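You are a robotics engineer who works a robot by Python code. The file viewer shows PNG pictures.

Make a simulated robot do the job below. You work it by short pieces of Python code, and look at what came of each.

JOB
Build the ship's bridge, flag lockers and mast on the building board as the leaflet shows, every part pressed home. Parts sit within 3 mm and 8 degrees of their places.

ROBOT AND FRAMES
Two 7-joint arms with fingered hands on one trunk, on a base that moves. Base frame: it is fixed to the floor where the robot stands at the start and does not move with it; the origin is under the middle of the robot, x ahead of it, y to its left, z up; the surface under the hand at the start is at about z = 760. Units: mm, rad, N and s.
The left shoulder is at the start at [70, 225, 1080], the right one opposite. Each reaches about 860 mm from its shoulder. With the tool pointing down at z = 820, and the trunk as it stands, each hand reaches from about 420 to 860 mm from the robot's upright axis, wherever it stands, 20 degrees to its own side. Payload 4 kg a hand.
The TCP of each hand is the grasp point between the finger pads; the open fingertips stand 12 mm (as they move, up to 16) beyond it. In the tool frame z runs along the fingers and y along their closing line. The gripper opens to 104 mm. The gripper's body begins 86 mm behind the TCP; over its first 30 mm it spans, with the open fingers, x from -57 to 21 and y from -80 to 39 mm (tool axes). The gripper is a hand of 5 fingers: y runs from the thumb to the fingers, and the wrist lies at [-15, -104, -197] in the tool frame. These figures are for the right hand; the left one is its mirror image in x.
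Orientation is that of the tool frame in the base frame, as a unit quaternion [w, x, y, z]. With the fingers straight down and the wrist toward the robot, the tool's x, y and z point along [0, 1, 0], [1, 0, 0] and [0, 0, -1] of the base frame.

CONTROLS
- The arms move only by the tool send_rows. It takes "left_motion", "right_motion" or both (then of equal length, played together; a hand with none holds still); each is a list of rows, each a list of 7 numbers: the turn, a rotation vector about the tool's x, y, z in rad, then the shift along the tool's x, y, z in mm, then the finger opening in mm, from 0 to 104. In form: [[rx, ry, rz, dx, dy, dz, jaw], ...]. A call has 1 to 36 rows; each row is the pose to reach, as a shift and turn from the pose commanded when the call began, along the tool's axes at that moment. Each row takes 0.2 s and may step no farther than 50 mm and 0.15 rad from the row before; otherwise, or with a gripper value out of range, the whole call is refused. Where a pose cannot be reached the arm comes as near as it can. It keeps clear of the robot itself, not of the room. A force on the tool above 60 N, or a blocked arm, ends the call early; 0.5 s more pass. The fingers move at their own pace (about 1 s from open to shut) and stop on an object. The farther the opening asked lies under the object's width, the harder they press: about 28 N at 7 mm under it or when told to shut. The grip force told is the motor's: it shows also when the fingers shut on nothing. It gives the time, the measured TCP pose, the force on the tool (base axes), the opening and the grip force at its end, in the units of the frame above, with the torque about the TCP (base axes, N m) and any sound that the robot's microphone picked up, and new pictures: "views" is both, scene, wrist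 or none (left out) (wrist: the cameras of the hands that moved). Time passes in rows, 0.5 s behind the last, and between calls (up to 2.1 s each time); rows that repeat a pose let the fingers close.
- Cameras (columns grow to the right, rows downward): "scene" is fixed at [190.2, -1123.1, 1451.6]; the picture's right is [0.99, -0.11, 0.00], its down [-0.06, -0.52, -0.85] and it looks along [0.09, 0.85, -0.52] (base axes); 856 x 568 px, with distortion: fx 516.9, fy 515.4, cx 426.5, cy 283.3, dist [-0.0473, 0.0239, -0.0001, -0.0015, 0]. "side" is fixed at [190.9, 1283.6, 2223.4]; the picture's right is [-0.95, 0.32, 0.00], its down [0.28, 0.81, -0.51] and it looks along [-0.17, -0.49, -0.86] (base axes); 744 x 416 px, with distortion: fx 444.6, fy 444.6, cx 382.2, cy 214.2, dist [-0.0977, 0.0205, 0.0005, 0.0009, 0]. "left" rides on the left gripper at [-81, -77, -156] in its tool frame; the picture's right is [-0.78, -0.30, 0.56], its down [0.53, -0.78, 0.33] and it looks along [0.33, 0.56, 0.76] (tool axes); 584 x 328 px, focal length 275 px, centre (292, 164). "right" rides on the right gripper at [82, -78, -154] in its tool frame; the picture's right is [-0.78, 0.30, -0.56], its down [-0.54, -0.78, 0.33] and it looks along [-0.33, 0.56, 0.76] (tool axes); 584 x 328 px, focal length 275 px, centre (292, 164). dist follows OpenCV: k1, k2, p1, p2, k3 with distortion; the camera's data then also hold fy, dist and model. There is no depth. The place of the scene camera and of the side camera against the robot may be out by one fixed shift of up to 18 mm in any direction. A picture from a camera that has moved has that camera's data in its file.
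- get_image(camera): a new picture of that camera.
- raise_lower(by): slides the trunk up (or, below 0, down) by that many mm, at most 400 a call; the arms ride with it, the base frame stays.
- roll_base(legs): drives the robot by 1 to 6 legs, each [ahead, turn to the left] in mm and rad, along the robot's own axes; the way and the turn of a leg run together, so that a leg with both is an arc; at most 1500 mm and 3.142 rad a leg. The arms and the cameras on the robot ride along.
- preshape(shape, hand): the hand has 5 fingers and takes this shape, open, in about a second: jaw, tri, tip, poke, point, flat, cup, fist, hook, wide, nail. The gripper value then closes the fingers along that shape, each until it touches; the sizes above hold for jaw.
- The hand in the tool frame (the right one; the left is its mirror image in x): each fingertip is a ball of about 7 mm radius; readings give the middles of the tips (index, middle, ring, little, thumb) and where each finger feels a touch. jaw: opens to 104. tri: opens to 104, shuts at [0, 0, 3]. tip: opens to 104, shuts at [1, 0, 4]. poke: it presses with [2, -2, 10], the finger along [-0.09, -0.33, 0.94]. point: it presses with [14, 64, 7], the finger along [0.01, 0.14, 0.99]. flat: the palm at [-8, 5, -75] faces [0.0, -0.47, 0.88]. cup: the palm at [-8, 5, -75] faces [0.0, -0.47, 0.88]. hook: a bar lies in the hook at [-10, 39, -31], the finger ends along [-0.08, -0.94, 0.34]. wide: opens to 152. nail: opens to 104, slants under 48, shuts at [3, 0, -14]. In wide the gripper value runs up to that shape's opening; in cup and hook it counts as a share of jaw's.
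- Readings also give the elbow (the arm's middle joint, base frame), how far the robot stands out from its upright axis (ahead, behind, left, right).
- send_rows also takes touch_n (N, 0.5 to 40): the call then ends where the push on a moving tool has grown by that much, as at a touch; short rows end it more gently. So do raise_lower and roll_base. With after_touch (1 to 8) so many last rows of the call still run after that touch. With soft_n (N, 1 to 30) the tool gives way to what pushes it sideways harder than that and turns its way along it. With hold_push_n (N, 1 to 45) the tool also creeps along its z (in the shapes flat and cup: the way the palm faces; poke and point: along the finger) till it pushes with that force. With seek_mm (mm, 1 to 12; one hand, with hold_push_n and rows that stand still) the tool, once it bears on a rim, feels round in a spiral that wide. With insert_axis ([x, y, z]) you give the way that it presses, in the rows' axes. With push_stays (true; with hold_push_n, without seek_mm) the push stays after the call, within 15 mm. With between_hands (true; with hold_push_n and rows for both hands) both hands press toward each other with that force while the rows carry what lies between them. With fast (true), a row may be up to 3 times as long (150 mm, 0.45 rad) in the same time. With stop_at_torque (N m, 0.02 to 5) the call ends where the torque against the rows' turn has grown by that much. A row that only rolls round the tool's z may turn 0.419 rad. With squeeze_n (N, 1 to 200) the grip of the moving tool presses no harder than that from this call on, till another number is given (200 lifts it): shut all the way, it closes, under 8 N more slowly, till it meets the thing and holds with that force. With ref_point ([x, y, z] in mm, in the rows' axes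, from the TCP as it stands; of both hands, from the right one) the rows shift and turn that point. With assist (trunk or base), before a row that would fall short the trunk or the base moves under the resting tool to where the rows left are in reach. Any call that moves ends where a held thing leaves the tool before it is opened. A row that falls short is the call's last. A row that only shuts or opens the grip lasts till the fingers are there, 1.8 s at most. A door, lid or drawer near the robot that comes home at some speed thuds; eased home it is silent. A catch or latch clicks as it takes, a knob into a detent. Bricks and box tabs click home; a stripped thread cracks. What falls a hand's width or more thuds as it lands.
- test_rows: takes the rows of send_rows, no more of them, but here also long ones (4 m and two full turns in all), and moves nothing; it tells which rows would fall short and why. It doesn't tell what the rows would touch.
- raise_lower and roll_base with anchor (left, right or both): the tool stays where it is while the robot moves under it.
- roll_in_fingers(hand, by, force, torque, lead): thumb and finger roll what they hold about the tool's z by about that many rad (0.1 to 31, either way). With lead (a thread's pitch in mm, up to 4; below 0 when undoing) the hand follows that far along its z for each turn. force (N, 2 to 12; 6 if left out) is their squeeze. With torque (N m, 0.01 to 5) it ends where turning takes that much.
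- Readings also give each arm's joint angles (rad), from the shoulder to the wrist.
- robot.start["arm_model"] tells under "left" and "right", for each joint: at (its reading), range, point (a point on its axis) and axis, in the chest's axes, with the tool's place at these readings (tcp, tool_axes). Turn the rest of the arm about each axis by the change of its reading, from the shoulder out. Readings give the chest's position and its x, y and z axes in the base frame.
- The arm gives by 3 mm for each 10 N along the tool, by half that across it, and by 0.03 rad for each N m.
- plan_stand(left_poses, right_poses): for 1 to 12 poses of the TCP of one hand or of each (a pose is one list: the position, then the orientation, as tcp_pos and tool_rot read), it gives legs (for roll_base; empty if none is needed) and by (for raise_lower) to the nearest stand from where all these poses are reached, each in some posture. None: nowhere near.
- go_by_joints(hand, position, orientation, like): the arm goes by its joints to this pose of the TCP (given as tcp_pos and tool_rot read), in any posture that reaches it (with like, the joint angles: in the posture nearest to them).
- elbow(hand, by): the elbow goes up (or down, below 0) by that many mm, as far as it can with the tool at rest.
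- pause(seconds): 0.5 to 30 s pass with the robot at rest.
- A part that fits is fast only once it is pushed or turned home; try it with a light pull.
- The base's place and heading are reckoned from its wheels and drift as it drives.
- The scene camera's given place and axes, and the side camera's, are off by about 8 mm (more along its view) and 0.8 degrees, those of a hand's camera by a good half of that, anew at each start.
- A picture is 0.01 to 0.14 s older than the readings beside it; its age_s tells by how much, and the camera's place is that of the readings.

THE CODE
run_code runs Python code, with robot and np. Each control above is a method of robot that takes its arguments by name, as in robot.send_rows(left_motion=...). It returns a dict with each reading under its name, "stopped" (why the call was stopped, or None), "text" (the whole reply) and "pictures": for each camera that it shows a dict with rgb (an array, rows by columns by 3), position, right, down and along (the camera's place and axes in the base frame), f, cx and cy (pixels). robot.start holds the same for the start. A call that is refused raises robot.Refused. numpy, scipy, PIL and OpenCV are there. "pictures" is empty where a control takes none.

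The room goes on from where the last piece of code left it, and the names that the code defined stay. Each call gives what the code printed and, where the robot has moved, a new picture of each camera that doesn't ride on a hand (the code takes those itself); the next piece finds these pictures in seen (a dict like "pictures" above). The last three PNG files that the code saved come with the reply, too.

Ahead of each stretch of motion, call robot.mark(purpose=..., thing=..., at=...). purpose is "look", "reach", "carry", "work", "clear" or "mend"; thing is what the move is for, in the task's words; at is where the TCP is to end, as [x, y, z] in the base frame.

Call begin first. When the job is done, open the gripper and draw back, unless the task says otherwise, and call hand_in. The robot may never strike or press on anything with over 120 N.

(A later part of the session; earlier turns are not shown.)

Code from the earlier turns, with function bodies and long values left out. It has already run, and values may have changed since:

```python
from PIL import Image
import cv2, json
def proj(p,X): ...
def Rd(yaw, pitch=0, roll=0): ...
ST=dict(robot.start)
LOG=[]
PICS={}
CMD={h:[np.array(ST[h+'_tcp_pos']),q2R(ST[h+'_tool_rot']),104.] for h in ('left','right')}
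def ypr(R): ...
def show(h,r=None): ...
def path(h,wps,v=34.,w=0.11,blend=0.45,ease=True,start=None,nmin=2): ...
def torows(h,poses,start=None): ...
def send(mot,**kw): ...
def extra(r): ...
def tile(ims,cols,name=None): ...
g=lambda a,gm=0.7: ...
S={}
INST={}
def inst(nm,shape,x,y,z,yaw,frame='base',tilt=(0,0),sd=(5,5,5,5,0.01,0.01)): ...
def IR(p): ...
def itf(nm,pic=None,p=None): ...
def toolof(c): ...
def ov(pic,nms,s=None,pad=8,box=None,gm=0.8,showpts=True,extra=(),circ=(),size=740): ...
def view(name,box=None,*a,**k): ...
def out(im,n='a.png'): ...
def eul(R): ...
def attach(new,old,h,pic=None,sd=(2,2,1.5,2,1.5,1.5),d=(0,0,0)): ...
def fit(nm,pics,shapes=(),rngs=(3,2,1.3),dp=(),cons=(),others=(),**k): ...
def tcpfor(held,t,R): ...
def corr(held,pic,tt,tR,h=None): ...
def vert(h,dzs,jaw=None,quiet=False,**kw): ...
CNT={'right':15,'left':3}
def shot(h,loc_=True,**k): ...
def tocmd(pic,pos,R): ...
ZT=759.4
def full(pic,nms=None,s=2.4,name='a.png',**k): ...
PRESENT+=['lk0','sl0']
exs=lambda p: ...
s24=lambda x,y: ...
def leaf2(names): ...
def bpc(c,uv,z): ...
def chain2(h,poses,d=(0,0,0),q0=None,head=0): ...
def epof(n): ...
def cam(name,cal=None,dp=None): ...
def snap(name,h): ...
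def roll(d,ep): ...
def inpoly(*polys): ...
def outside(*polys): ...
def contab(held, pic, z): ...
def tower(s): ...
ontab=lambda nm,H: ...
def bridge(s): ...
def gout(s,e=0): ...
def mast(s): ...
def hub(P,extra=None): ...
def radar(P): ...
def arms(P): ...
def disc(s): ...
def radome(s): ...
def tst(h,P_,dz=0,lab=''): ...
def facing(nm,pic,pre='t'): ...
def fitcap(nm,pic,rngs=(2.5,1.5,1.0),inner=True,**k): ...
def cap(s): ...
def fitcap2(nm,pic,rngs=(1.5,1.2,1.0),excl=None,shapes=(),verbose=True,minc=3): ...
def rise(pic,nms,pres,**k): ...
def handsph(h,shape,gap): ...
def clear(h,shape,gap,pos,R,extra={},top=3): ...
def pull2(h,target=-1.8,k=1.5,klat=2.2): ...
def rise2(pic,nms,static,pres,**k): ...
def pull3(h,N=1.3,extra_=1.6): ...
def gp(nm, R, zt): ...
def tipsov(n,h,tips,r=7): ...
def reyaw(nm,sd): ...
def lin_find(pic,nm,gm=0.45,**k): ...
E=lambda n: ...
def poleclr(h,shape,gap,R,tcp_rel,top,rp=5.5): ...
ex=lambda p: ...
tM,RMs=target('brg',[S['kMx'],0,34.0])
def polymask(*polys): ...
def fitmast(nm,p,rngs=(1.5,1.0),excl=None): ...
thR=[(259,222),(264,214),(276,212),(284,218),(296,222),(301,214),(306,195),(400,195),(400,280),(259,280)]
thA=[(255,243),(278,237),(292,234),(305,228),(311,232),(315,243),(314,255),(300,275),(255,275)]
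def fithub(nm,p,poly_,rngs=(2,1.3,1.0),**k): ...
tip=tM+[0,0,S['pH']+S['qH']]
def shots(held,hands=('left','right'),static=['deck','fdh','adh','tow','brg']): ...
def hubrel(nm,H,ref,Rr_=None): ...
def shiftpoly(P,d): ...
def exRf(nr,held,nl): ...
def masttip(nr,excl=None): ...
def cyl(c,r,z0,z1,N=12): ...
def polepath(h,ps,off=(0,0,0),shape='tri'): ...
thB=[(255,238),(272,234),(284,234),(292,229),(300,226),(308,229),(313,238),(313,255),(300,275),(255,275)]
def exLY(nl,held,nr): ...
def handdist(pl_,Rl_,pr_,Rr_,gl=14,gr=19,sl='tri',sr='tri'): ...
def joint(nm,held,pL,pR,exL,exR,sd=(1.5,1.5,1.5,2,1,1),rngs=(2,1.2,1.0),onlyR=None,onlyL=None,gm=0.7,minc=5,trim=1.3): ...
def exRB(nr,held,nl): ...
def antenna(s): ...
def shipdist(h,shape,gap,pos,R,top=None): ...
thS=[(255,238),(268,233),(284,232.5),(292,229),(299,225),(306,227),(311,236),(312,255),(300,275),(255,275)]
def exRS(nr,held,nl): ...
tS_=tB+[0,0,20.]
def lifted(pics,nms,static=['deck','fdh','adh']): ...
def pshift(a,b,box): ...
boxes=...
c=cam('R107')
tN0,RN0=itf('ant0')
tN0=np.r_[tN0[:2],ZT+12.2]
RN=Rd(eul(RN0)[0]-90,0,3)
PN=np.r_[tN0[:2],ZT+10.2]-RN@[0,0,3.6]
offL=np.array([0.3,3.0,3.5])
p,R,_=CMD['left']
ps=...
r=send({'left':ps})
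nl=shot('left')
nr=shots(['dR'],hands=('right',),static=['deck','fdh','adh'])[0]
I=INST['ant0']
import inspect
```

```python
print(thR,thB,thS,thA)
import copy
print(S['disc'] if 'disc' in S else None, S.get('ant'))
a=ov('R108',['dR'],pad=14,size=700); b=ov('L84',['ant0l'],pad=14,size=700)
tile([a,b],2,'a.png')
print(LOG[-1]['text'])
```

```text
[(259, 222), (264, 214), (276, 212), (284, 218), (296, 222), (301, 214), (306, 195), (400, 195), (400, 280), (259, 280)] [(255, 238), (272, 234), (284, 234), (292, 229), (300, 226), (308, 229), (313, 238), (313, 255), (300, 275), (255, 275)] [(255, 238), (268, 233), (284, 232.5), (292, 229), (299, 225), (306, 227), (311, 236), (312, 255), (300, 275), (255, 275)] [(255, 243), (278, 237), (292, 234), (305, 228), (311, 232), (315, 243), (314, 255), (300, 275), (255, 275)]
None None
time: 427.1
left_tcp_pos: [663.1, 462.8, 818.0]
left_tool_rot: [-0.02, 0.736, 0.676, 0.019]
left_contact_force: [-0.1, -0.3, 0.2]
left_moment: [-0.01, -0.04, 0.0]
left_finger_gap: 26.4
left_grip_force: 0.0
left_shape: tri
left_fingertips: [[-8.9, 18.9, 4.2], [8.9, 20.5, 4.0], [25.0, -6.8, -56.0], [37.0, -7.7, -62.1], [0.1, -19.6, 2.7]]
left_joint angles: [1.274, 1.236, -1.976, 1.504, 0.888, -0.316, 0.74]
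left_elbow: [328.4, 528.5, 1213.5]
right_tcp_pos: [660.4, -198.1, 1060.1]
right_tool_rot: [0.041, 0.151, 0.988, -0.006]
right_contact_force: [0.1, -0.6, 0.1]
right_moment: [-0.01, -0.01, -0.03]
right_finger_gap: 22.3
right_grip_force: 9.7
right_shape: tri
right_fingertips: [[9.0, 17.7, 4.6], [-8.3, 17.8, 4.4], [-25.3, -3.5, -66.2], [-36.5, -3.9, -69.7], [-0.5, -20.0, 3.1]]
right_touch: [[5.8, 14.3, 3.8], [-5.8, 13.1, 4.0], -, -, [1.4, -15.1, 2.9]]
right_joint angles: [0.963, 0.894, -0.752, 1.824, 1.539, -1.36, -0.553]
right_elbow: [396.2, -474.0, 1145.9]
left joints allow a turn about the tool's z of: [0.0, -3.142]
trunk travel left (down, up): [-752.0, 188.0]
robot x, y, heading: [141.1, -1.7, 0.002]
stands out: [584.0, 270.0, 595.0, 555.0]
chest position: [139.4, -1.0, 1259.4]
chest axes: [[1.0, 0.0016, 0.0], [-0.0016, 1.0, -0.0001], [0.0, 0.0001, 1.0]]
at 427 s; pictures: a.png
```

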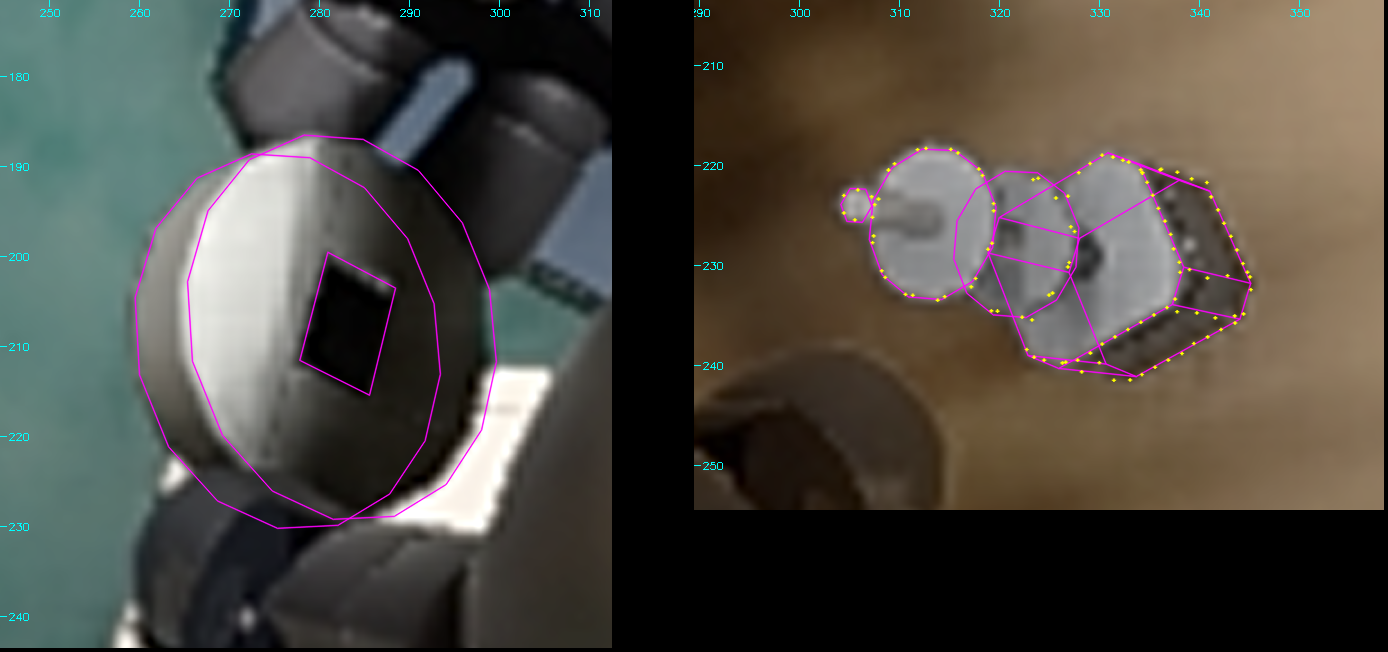

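```python
t,R=itf('ant0l'); RN=Rd(eul(R)[0]-90,0,3)
gN=np.r_[t[:2],ZT+14.0]-np.r_[(RN[:,2]*3.5)[:2],0]
cp,cR=tocmd('L84',gN,RN); print(gN,cp,ypr(cR))
print(clear('left','tri',20,gN,RN))
robot.mark(purpose='reach',thing='top antenna',at=[float(x) for x in gN])
ps=path('left',[(cp+[0,0,24],cR,24),(cp+[0,0,2],cR,22)],v=16)+[(cp,cR,22)]
r=send({'left':ps},touch_n=3); show('left'); extra(r)
n=shot('left',loc_=False); print(n,(toolof(cam(n))[0]-gN).round(2),ypr(toolof(cam(n))[1]))
out(ov(n,['ant0l'],pad=30,size=900),'a.png')
```

```text
[662.9 459.  773.4] [661.9 460.  776. ] [-5.1  0.2  2.8]
[('gear3', 110.0), ('gear3s', 117.6), ('wash396', 200.4)]
left t 429.6 pos [661.8 460.  775.3] ypr [-4.9 -0.   2.8] F [-0.8, 0.3, 0.2] M [0.06, 0.0, -0.01] gap 24.9 grip 0.0 stopped None
   q [1.157, 1.166, -1.951, 1.408, 0.716, -0.236, 0.922] chest [139.6, -1.1, 1254.9]
  >> left joints allow a turn about the tool's z of: [0.0, -2.793]
L85 [-0.1 -0.4  1.6] [-5.  -0.   2.8]
at 430 s; pictures: scene, side, a.png
```

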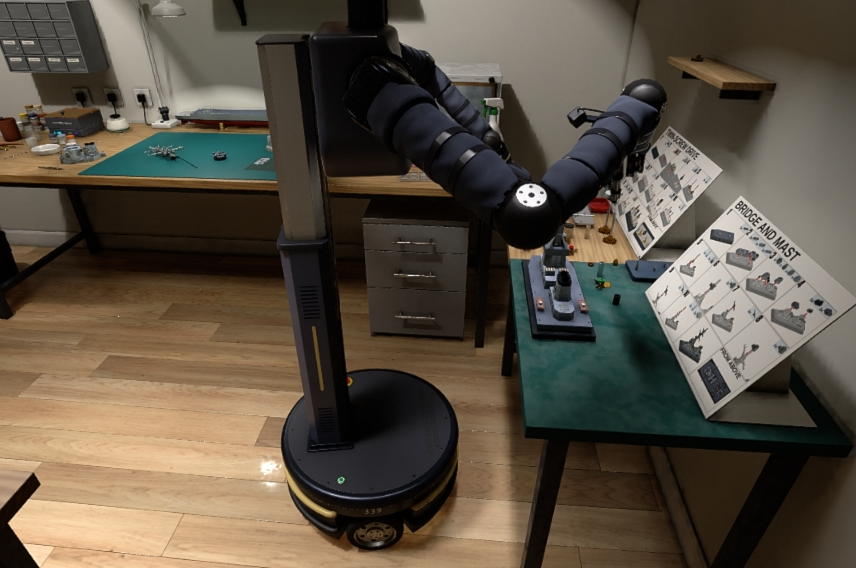

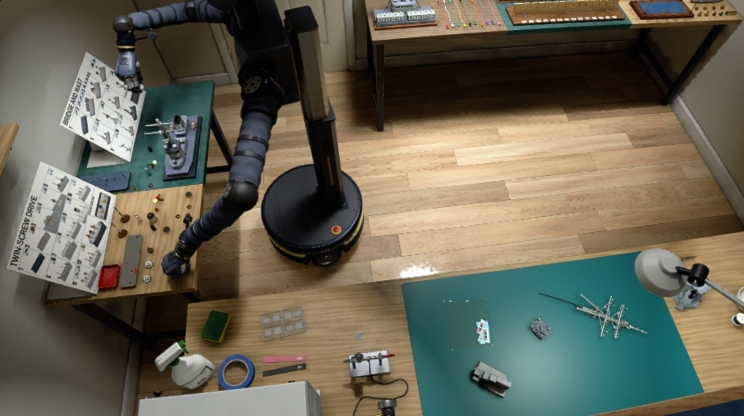

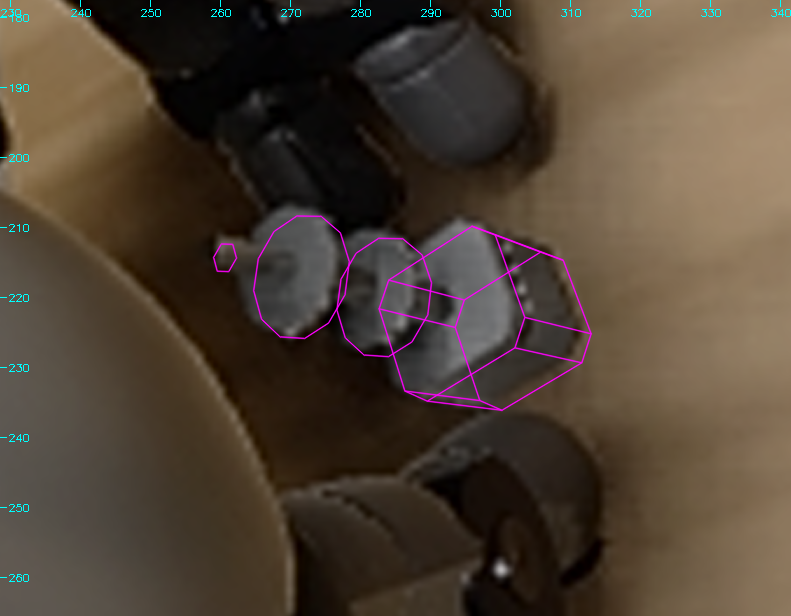

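```python
p=INST['ant0l']['p']; inst('ant1l','ant',*p[:4],sd=(2,2,2,2,.01,.01))
fit('ant1l',['L85'],rngs=(2,1.3,1.0),trim=0.6,usemask=False)
tp_,tR_=toolof(cam('L85')); t,R=itf('ant1l'); print(t,eul(R),'base top in tool',(tR_.T@(t-tp_)).round(2),'dz',(tp_-t).round(2)); print(ST['left_fingertips'])
out(ov('L85',['ant1l'],pad=14,size=900),'a.png')
```

```text
i ant1l [662.99, 458.77, 773.76, 84.87, -0.0, 0.0] sd [0.13, 0.13, 0.23, 0.31, 0.01, 0.01]
rms {'L85:ant1l': 0.2}
[663.  458.8 773.8] [84.9 -0.   0. ] base top in tool [0.2 0.2 1.3] dz [-0.2 -0.2  1.3]
[[-8.9, 18.9, 3.9], [8.9, 18.0, 3.8], [25.7, -7.8, -54.8], [37.0, -7.7, -62.1], [0.1, -19.6, 2.7]]
at 430 s; pictures: a.png
```

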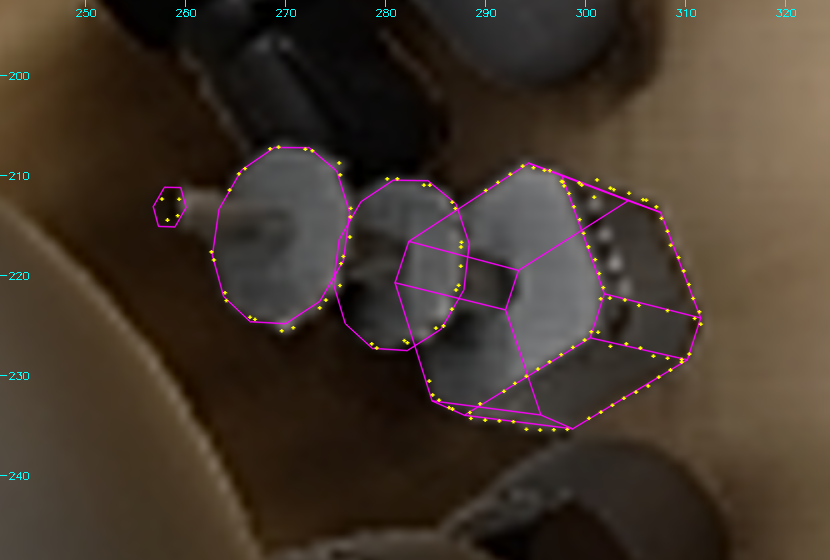

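```python
r=vert('left',[0,0],jaw=0,squeeze_n=11); print(r['left_fingertips'],r.get('left_touch'))
n=shot('left',loc_=False)
attach('aL','ant1l','left','L85',sd=(2,2,1,4,4,4))
fit('aL',[n],rngs=(2.5,1.5,1.0),trim=0.6,usemask=False,excl=inpoly(thA))
out(ov(n,['aL'],pad=18,size=900),'a.png')
```

```text
left t 431.1 pos [662.  460.2 775.7] F [-0.3, 0.2, 1.3] mean [0.04, -0.35, 0.19] M [0.0, -0.02, -0.03] gap 8.4 grip 7.3
[[-8.7, 8.8, 4.1], [9.0, 8.7, 3.2], [25.7, -7.8, -57.2], [36.4, -7.5, -63.2], [-1.1, -13.7, 3.6]] [[-5.0, 3.7, 4.3], [7.0, 4.2, 4.1], None, None, [0.1, -8.2, 2.9]]
i aL [-2.01, -0.41, -0.65, 98.4, 2.69, 2.52] sd [0.18, 0.19, 0.39, 0.49, 0.18, 0.19]
rms {'L86:aL': 0.27}
at 431 s; pictures: scene, side, a.png
```

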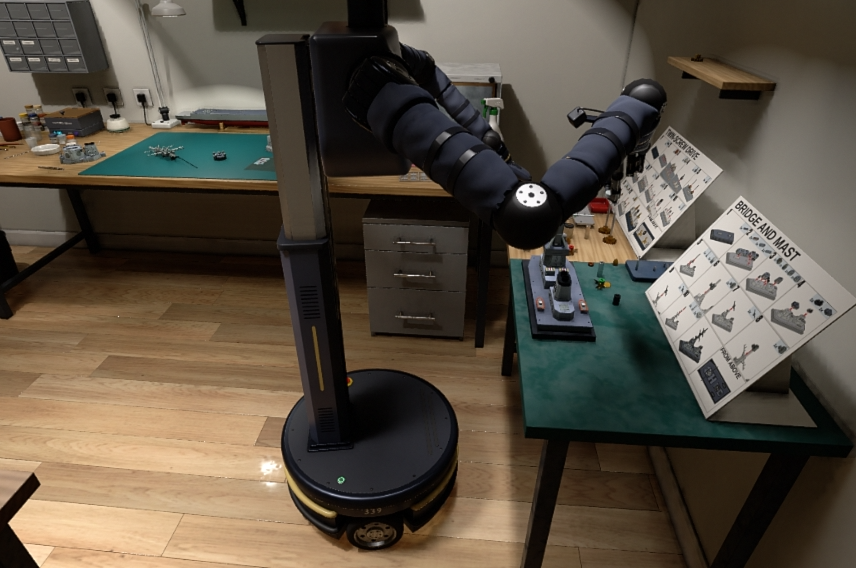

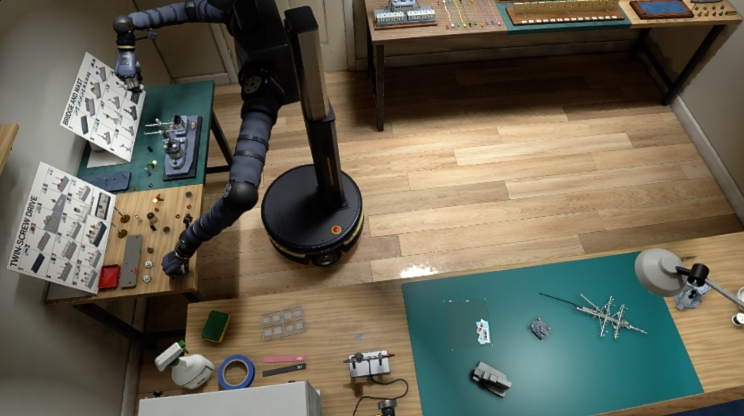

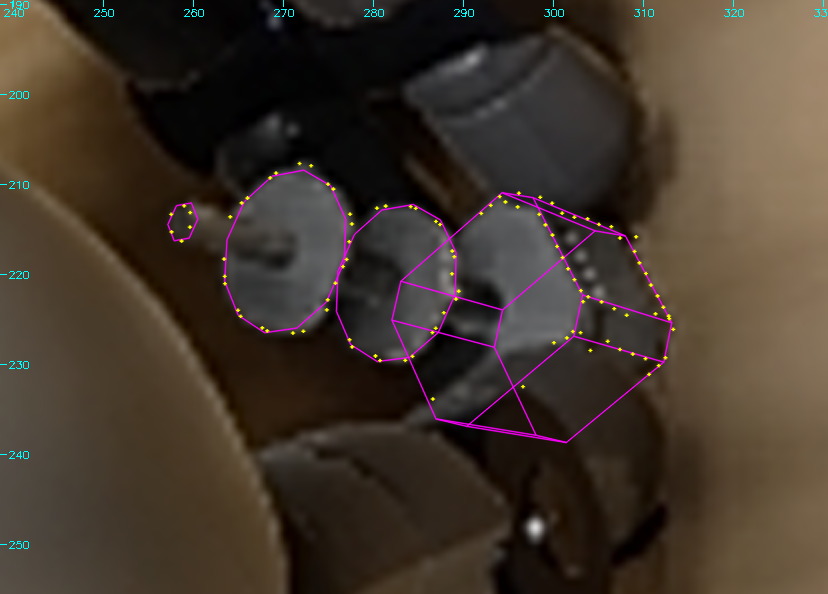

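```python
thD=[(259,226),(266,222),(276,223),(284,229),(300,229),(306,212),(400,195),(400,280),(259,280)]
INST['dR']['sd']=np.array([1.5,1.5,.6,5,3,3]); 
fithub('dR','R108',thD,trim=0.3)
out(ov('R108',['dR'],pad=10,size=800),'a.png')
pR,RR=tcpfor('dR',tip+[0,0,14+9],RMs); print(pR,ypr(RR))
pL=np.array([650,92,1052.]); RL=Rd(-18,0,7)
print('hand-hand',handdist(pL,RL,pR,RR),'left-ship',shipdist('left','tri',12,pL,RL,top=True),'right-ship',shipdist('right','tri',19,pR,RR,top=True), shipdist('right','tri',19,pR-[0,0,30.5],RR,top=True))
print(poleclr('right','tri',19,RR,pR-(tip+[0,0,23]),7.5))
```

```text
i dR [1.79, -0.59, -1.97, 4.7, -1.19, 4.4] sd [0.15, 0.14, 0.3, 0.55, 0.33, 0.27]
rms {'R108:dR': 0.25}
[ 616.9  -50.3 1042. ] [74.2 -0.8 -4.5]
hand-hand 66 left-ship ('pole', 127) right-ship ('pole', 18) ('pole', 7)
(np.float64(11.0), [-9.0, 25.0, -7.0, 8.0])
at 431 s; pictures: a.png
```

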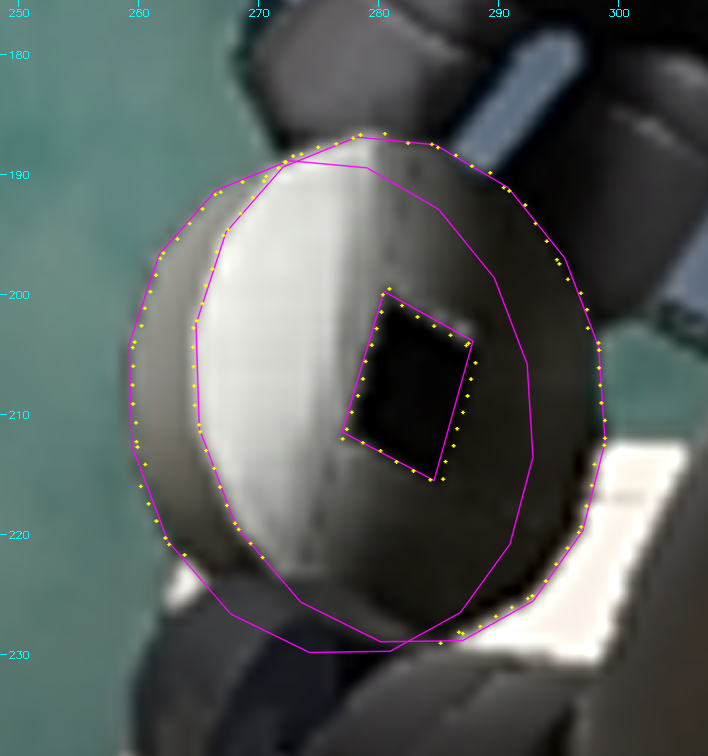

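```python
p0,R0l,_=CMD['left']
psL=path('left',[(p0+[0,0,10],None,0)],v=6,ease=False)
psL+=path('left',[(p0+[0,0,70],None,0),((658,380,950),None,0),((652,200,1048),RL,0),(pL+[0,0,2],RL,0)],v=38,start=psL[-1])
cpR,cRR=tocmd('R108',*tcpfor('dR',tip+[0,0,14+10],RMs)); print(cpR,ypr(cRR))
psR=path('right',[(cpR+[8,-30,16],cRR,0),(cpR+[0,0,8],cRR,0),(cpR,cRR,0)],v=17)
n_=len(psL); psR=[tuple(CMD['right'])]*(max(n_-len(psR),0))+psR
print(len(psL),len(psR),[handdist(a[0],a[1],b[0],b[1]) for a,b in zip(psL,psR)][-8:])
robot.mark(purpose='carry',thing='white disc (right hand) and top antenna (left hand)',at=[float(x) for x in cpR])
r=send({'left':psL,'right':psR}); show('left'); show('right'); extra(r); print(r.get('left_touch'),r.get('right_touch'))
a,b=shots(['dR','aL'])
tile([view(a,None,1.7),view(b,None,1.7)],1,'a.png')
```

```text
[ 619.   -47.4 1044.4] [74.  -0.8 -4.7]
17 17 [303, 259, 217, 176, 133, 92, 68, 66]
left t 435.0 pos [ 649.2   91.4 1051.7] ypr [-17.8   0.1   6.9] F [-0.7, -0.1, -0.7] M [-0.01, 0.0, -0.02] gap 6.9 grip 11.2 stopped None
   q [1.74, 0.672, -1.784, 2.091, 0.979, -1.246, 1.21] chest [139.5, -1.1, 1255.3]
right t 435.0 pos [ 617.2  -49.  1044.2] ypr [74.2 -0.8 -4.4] F [-0.4, 0.2, -0.4] M [0.0, -0.03, -0.02] gap 22.9 grip 9.6 stopped None
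   q [1.018, 0.6, -0.925, 1.972, 1.269, -1.37, -0.168] chest [139.5, -1.1, 1255.3]
  >> left joints allow a turn about the tool's z of: [3.665, -2.094]
  >> right joints allow a turn about the tool's z of: [2.269, -2.967]
[[-4.3, 4.7, 3.9], [6.9, 3.4, 3.7], None, None, [0.9, -7.5, 3.0]] [[6.2, 13.1, 3.7], [-5.7, 13.1, 4.0], None, None, [0.0, -14.2, 2.9]]
L87 true-cmd [ 0.4 -1.  -2.8] map 40 {'deck': 162, 'fdh': 106, 'adh': 0, 'tow': 72, 'brg': 207}
R109 true-cmd [-2.3 -3.1  0.1] map 38 {'deck': 129, 'fdh': 130, 'adh': 23, 'tow': 58, 'brg': 166}
at 435 s; pictures: scene, side, a.png
```

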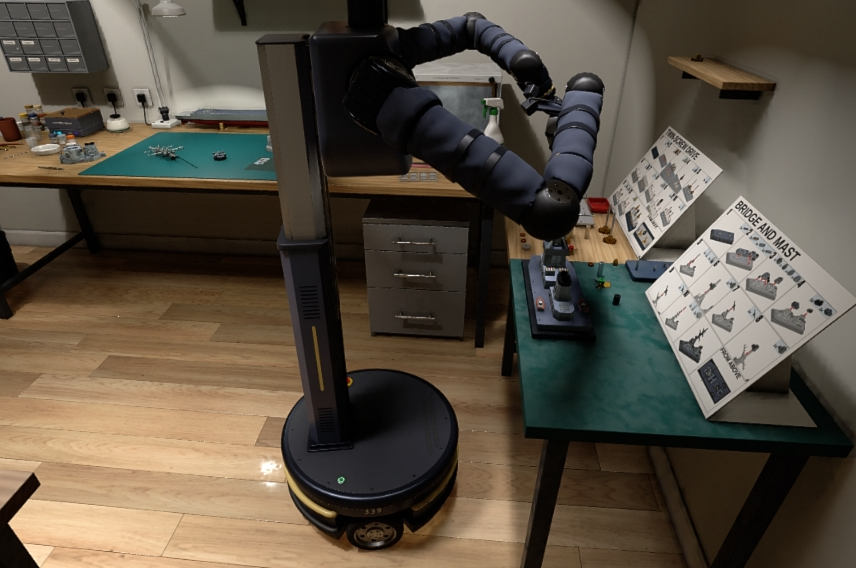

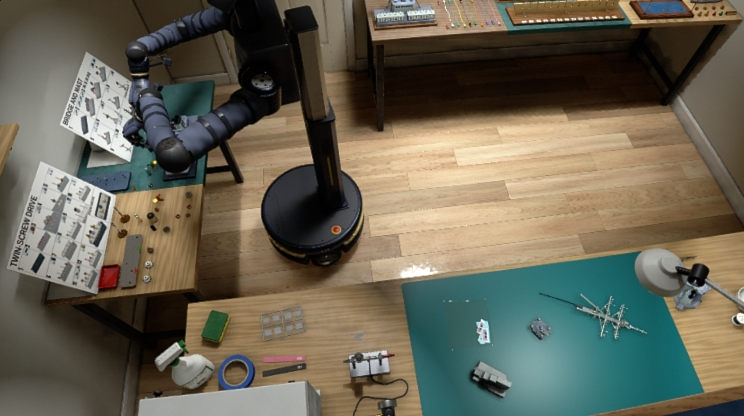

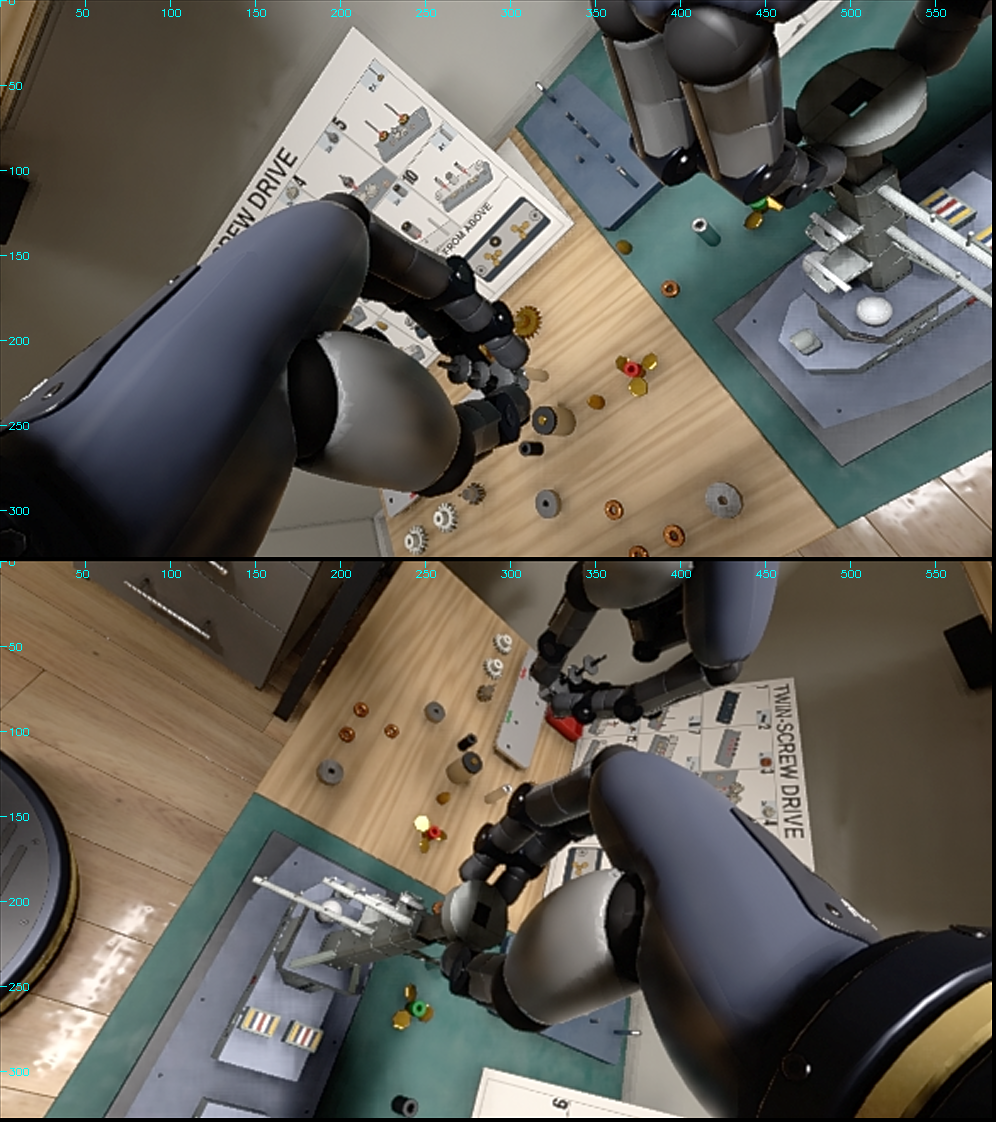

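```python
show('left'); show('right'); print(CNT, list(PICS)[-4:])
t,R=itf('dR',cam('R109')); e=eul(R); inst('dJ','disc',*t,e[0],tilt=(e[1],e[2]),sd=(1.5,1.5,2,2,1,1))
hubrel('dJ',14,tip)
a=ov('L87',['dJ'],box=(455,15,570,130),size=700,showpts=False); b=ov('R109',['dJ'],box=(235,170,315,250),size=700,showpts=False)
tile([a,b],2,'a.png')
```

```text
left t 435.0 pos [ 649.2   91.4 1051.7] ypr [-17.8   0.1   6.9] F [-0.7, -0.1, -0.7] M [-0.01, 0.0, -0.02] gap 6.9 grip 11.2 stopped None
   q [1.74, 0.672, -1.784, 2.091, 0.979, -1.246, 1.21] chest [139.5, -1.1, 1255.3]
right t 435.0 pos [ 617.2  -49.  1044.2] ypr [74.2 -0.8 -4.4] F [-0.4, 0.2, -0.4] M [0.0, -0.03, -0.02] gap 22.9 grip 9.6 stopped None
   q [1.018, 0.6, -0.925, 1.972, 1.269, -1.37, -0.168] chest [139.5, -1.1, 1255.3]
{'right': 109, 'left': 87} ['L85', 'L86', 'L87', 'R109']
top [-0.19, 0.15, 25.49] [-0.02, -0.07, 0.03] bottom [-0.17, 0.16, 11.49]
at 435 s; pictures: a.png
```

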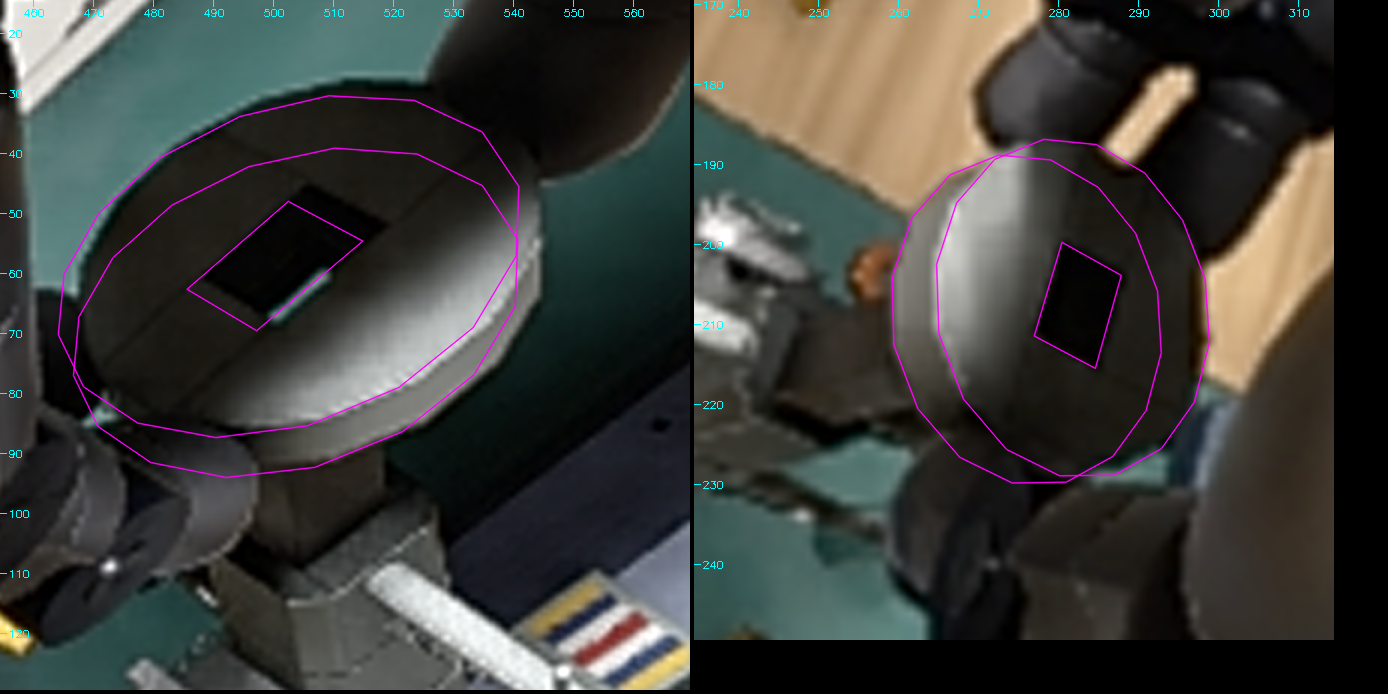

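```python
exL=inpoly([(440,76),(472,78),(482,84),(498,90),(500,125),(440,125)])
p=INST['dR']['p']; INST['dR']['p']=p+0.75*(np.array([0.8,0.3,0.8,6.4,-.5,5])-p)*[1,1,1,0,0,0]
joint('dJ','dR','R109','L87',inpoly(thD),exL,sd=(1.5,1.5,2,2,1,1),rngs=(2,1.3,1.0),trim=0.3,minc=4)
hubrel('dJ',14,tip)
a=ov('L87',['dJ','yardS','mast'],box=(455,15,570,130),size=700); b=ov('R109',['dJ','yardS','mast'],box=(235,170,315,250),size=700)
tile([a,b],2,'a.png')
```

```text
i dJ [616.61, -49.48, 1044.14, 78.01, 1.59, -0.21] sd [0.02, 0.02, 0.04, 0.26, 0.14, 0.11]
rms {'R109:dJ': 0.24, 'L87:dJ': 0.18}
moved [-0.3 -0.  -0.4 -0.9  1.7 -0.2]
top [-0.93, 1.3, 27.11] [-0.94, 1.59, -0.21] bottom [-1.32, 1.25, 13.12]
at 435 s; pictures: a.png
```

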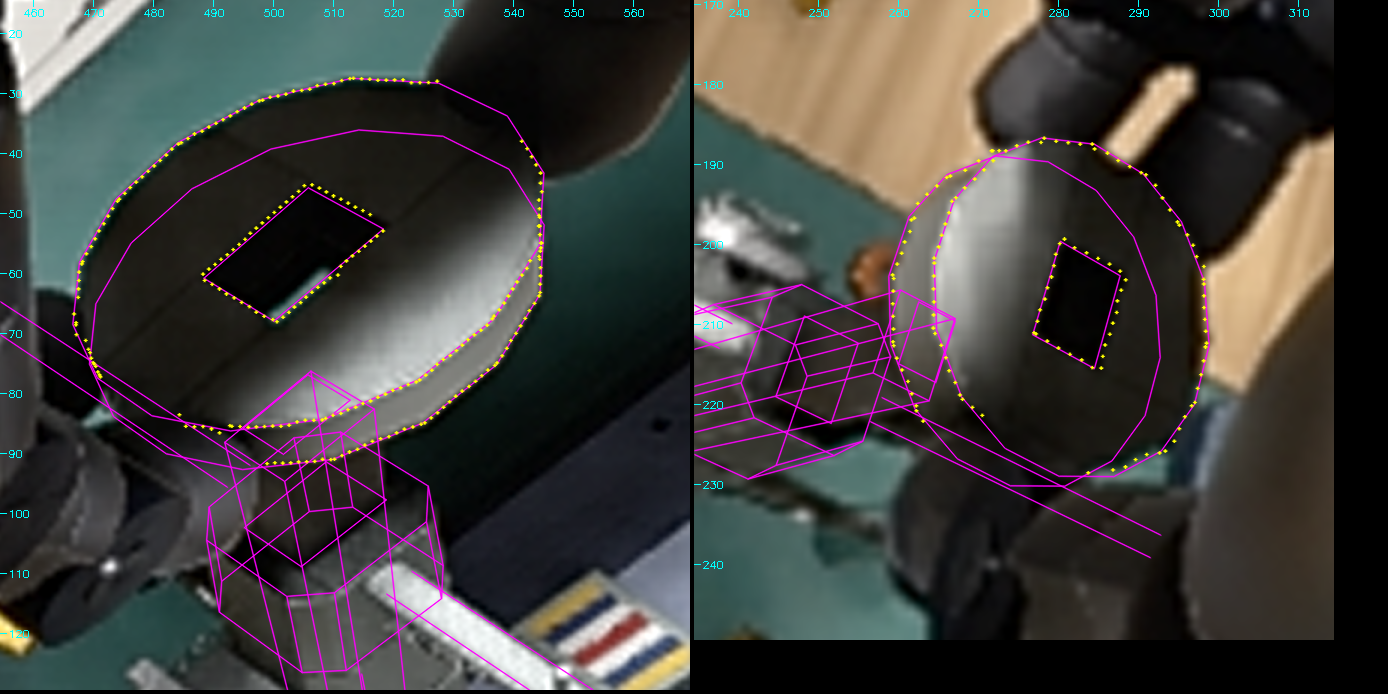

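```python
attach('dR','dJ','right','R109',sd=(.5,.5,.5,1,.5,.5))
cp,cR=corr('dR','R109',tip+[0,0,14+3],RMs); print(cp-CMD['right'][0],ypr(cR))
robot.mark(purpose='carry',thing='white disc',at=[float(x) for x in cp])
r=send({'right':path('right',[(cp,cR,0)],v=5,w=0.03)},touch_n=2.5); show('right'); extra(r)
a,b=shots(['dR','aL'])
t,R=itf('dR',cam(b)); d=(proj(cam(a),t)-proj(cam('L87'),itf('dJ')[0]))[0]; print(d)
exL=inpoly(shiftpoly([(440,76),(472,78),(482,84),(498,90),(500,125),(440,125)],d))
joint('dJ2','dR',b,a,inpoly(thD),exL,sd=(1.5,1.5,2,2,1,1),rngs=(2,1.3,1.0),trim=0.3,minc=4)
hubrel('dJ2',14,tip)
A=ov(a,['dJ2','yardS'],box=(450,25,565,140),size=700); B=ov(b,['dJ2','yardS'],box=(235,170,315,250),size=700)
tile([A,B],2,'a.png')
```

```text
[  1.4   0.7 -10. ] [74.9  0.7 -4.4]
right t 436.1 pos [ 618.4  -48.1 1032.7] ypr [75.1  0.6 -4.1] F [-0.6, -0.2, -0.2] M [-0.02, -0.01, -0.02] gap 22.9 grip 10.0 stopped None
   q [0.984, 0.611, -0.923, 1.963, 1.269, -1.33, -0.208] chest [139.6, -1.1, 1255.3]
  >> right joints allow a turn about the tool's z of: [2.269, -2.967]
L88 true-cmd [ 0.6 -1.  -2.7] map 40 {'deck': 162, 'fdh': 106, 'adh': 0, 'tow': 76, 'brg': 207}
R110 true-cmd [-2.6 -3.2 -1.3] map 40 {'deck': 126, 'fdh': 134, 'adh': 0, 'tow': 64, 'brg': 170}
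[-0.8 12.7]
i dJ2 [617.64, -48.89, 1032.88, 79.18, 0.37, 0.14] sd [0.02, 0.02, 0.04, 0.26, 0.14, 0.11]
rms {'R110:dJ2': 0.22, 'L88:dJ2': 0.14}
moved [-0.1 -0.   0.1  0.3  0.1  0.1]
top [-0.15, 0.4, 15.85] [0.23, 0.37, 0.13] bottom [-0.24, 0.43, 1.85]
at 436 s; pictures: scene, side, a.png
```

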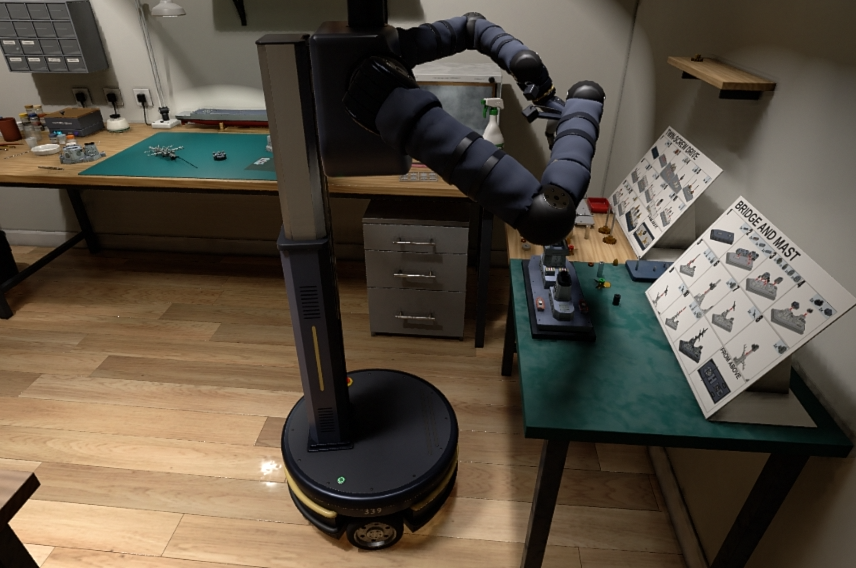

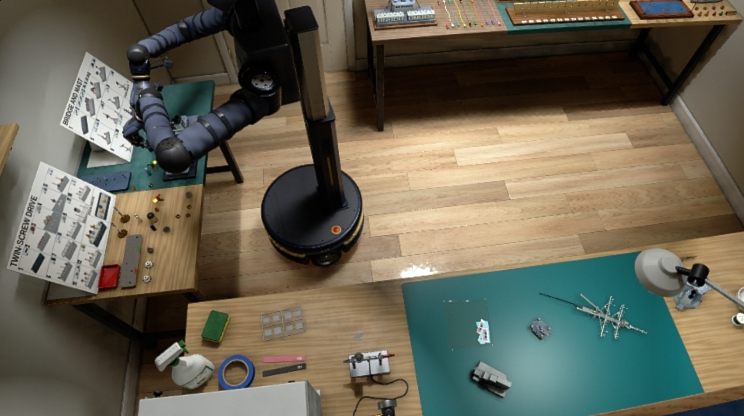

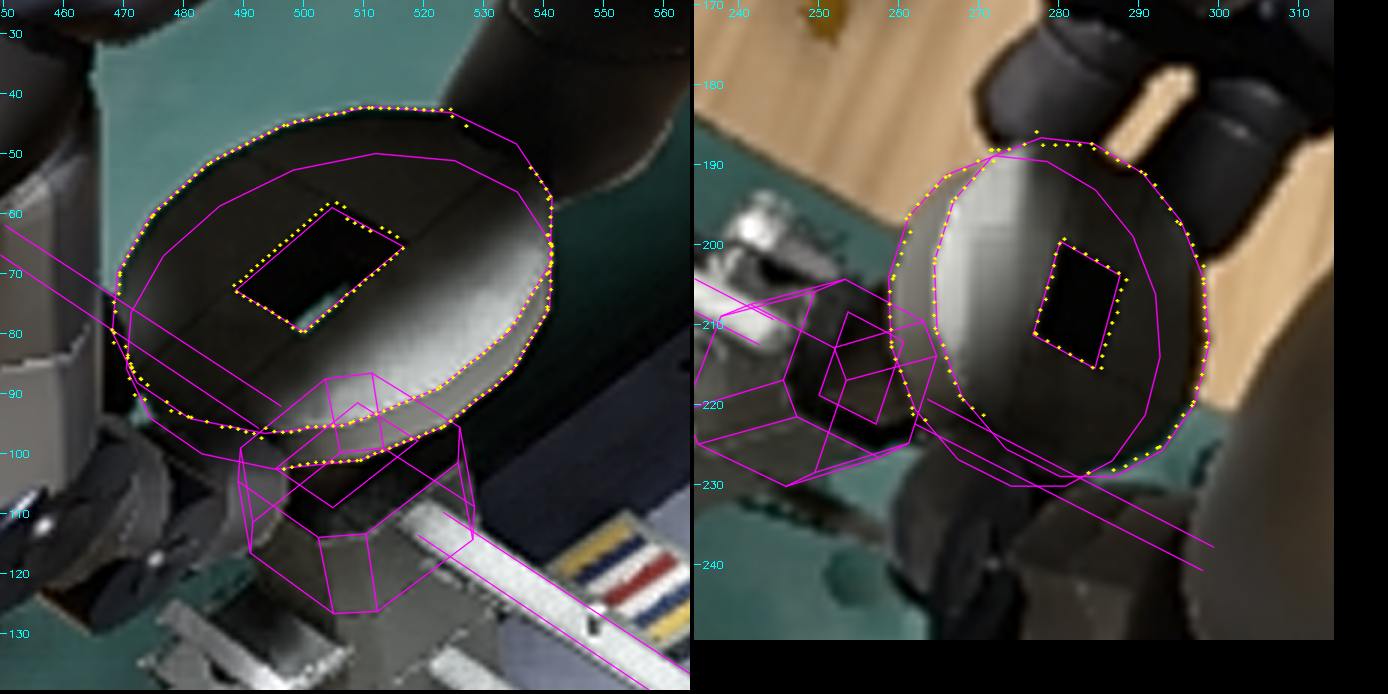

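```python
attach('dR','dJ2','right','R110',sd=(.5,.5,.5,1,.5,.5))
tD=np.r_[tip[:2],tS_[2]+14]
cp,cR=corr('dR','R110',tip+[0,0,14+0.8],RMs); print(cp-CMD['right'][0],ypr(cR))
z0=tip[2]+14+0.8-tD[2]; print(z0)
robot.mark(purpose='carry',thing='white disc',at=[float(x) for x in cp-[0,0,z0]])
ds=[0,1.2,2.4,3.8,5.5,8,11,14,17,z0-2.5]
r=send({'right':[(cp-[0,0,d],cR,0) for d in ds]},touch_n=3); show('right'); extra(r)
a,b=shots(['dR','aL'])
t,R=itf('dR',cam(b)); d=(proj(cam(a),t)-proj(cam('L87'),itf('dJ')[0]))[0]; print(d)
exL=inpoly(shiftpoly([(440,76),(472,78),(482,84),(498,90),(500,125),(440,125)],d))
joint('dJ3','dR',b,a,inpoly(thD),exL,sd=(1.5,1.5,2,2,1,1),rngs=(2,1.3,1.0),trim=0.3,minc=4)
hubrel('dJ3',14,tS_)
A=ov(a,['dJ3','yardS'],box=(450,35,565,150),size=700); B=ov(b,['dJ3','yardS'],box=(235,170,315,250),size=700)
tile([A,B],2,'a.png')
```

```text
[ 0.4  0.1 -1. ] [74.7  1.1 -4.5]
22.272541846721083
right t 438.4 pos [ 619.2  -46.6 1012.5] ypr [75.1  1.1 -4. ] F [0.6, 0.0, -0.4] M [-0.01, 0.03, 0.02] gap 22.9 grip 10.2 stopped None
   q [0.941, 0.616, -0.937, 1.953, 1.243, -1.286, -0.234] chest [139.6, -1.2, 1255.3]
  >> right joints allow a turn about the tool's z of: [1.571, -2.967]
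L89 true-cmd [ 0.6 -1.  -2.8] map 39 {'deck': 161, 'fdh': 106, 'adh': 0, 'tow': 76, 'brg': 211}
R111 true-cmd [-2.  -2.5 -1.1] map 49 {'deck': 122, 'fdh': 136, 'adh': 0, 'tow': 70, 'brg': 182}
[-0.3 31.4]
i dJ3 [618.69, -48.21, 1012.24, 79.1, 0.05, 0.13] sd [0.02, 0.02, 0.05, 0.31, 0.16, 0.13]
rms {'R111:dJ3': 0.23, 'L89:dJ3': 0.22}
moved [ 0.  -0.1 -0.  -0.1  0.2 -0. ]
top [0.71, -0.5, 16.69] [0.15, 0.05, 0.13] bottom [0.7, -0.47, 2.69]
at 438 s; pictures: scene, side, a.png
```

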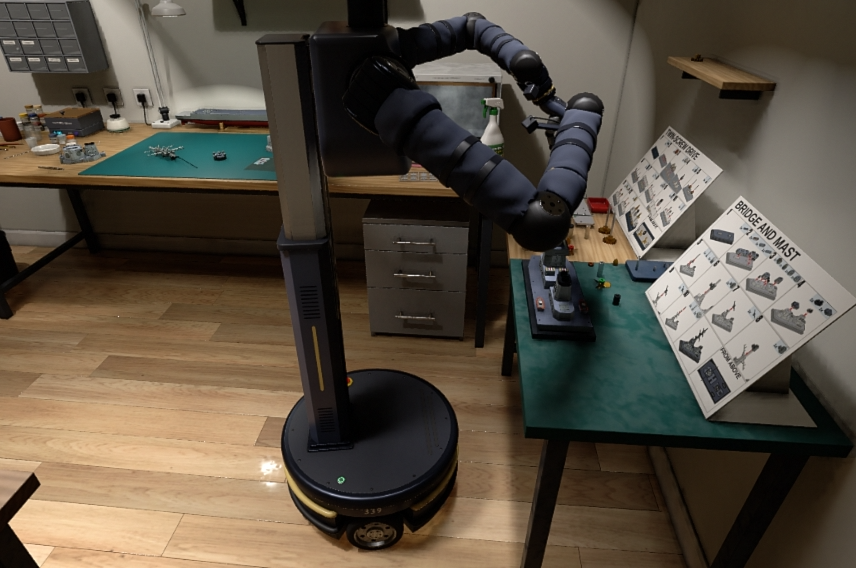

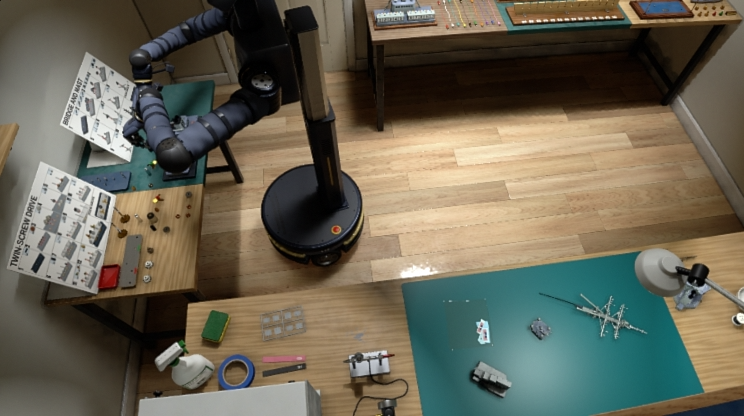

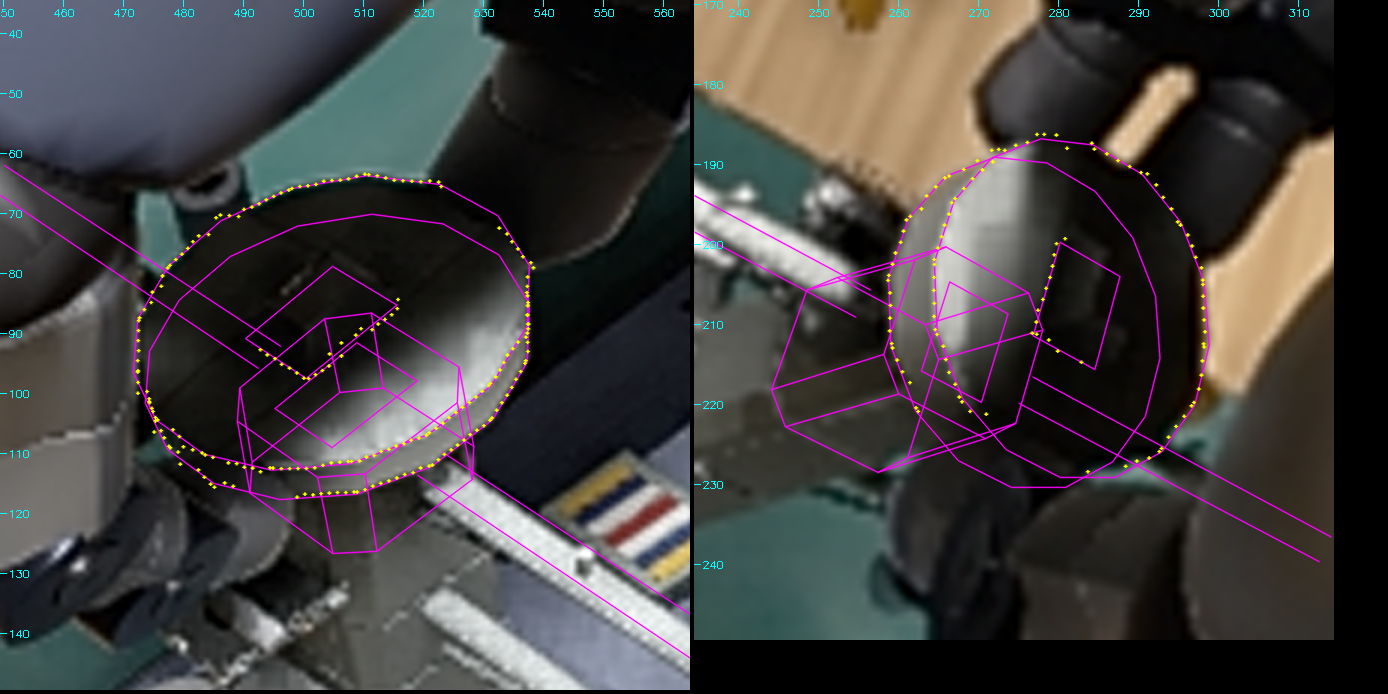

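```python
t,R=itf('dJ3'); dxy=0.7*(tD-t); dxy[2]=0
p,Rc,_=CMD['right']; p=p+dxy
robot.mark(purpose='work',thing='white disc',at=[float(x) for x in p-[0,0,2.7]])
r=send({'right':[(p-[0,0,d],Rc,0) for d in (1.2,2.4,3.6,4.8,6,7,7,7)]}); show('right'); extra(r); print(r.get('right_mean force'))
a,b=shots(['dR','aL'])
t,R=itf('dR',cam(b)); d=(proj(cam(a),t)-proj(cam('L87'),itf('dJ')[0]))[0]; print(d)
exL=inpoly(shiftpoly([(440,76),(472,78),(482,84),(498,90),(500,125),(440,125)],d))
joint('dJ4','dR',b,a,inpoly(thD),exL,sd=(1.5,1.5,2,2,1,1),rngs=(2,1.3,1.0),trim=0.3,minc=4)
hubrel('dJ4',14,tS_)
A=ov(a,['dJ4','yardS'],box=(450,35,565,150),size=700); B=ov(b,['dJ4','yardS'],box=(235,170,315,250),size=700)
tile([A,B],2,'a.png')
```

```text
right t 440.1 pos [ 617.6  -48.5 1007.9] ypr [75.1  1.2 -4.1] F [0.7, 0.1, 6.4] M [0.02, 0.01, 0.01] gap 22.7 grip 10.4 stopped None
   q [0.93, 0.62, -0.939, 1.955, 1.234, -1.274, -0.239] chest [138.9, -0.7, 1255.7]
  >> right joints allow a turn about the tool's z of: [1.571, -2.793]
[0.2, -0.16, 5.84]
L90 true-cmd [ 0.2 -1.  -2.6] map 39 {'deck': 159, 'fdh': 106, 'adh': 0, 'tow': 75, 'brg': 214}
R112 true-cmd [-2.4 -2.7  1.6] map 55 {'deck': 122, 'fdh': 138, 'adh': 0, 'tow': 74, 'brg': 185}
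[ 2.1 34.3]
i dJ4 [617.92, -48.94, 1008.7, 79.21, 0.16, -0.06] sd [0.02, 0.02, 0.04, 0.3, 0.16, 0.13]
rms {'R112:dJ4': 0.27, 'L90:dJ4': 0.2}
moved [ 0.1 -0.2  0.7  0.1  0.4 -0.1]
top [-0.15, 0.12, 13.15] [0.26, 0.16, -0.06] bottom [-0.19, 0.1, -0.85]
at 440 s; pictures: scene, side, a.png
```

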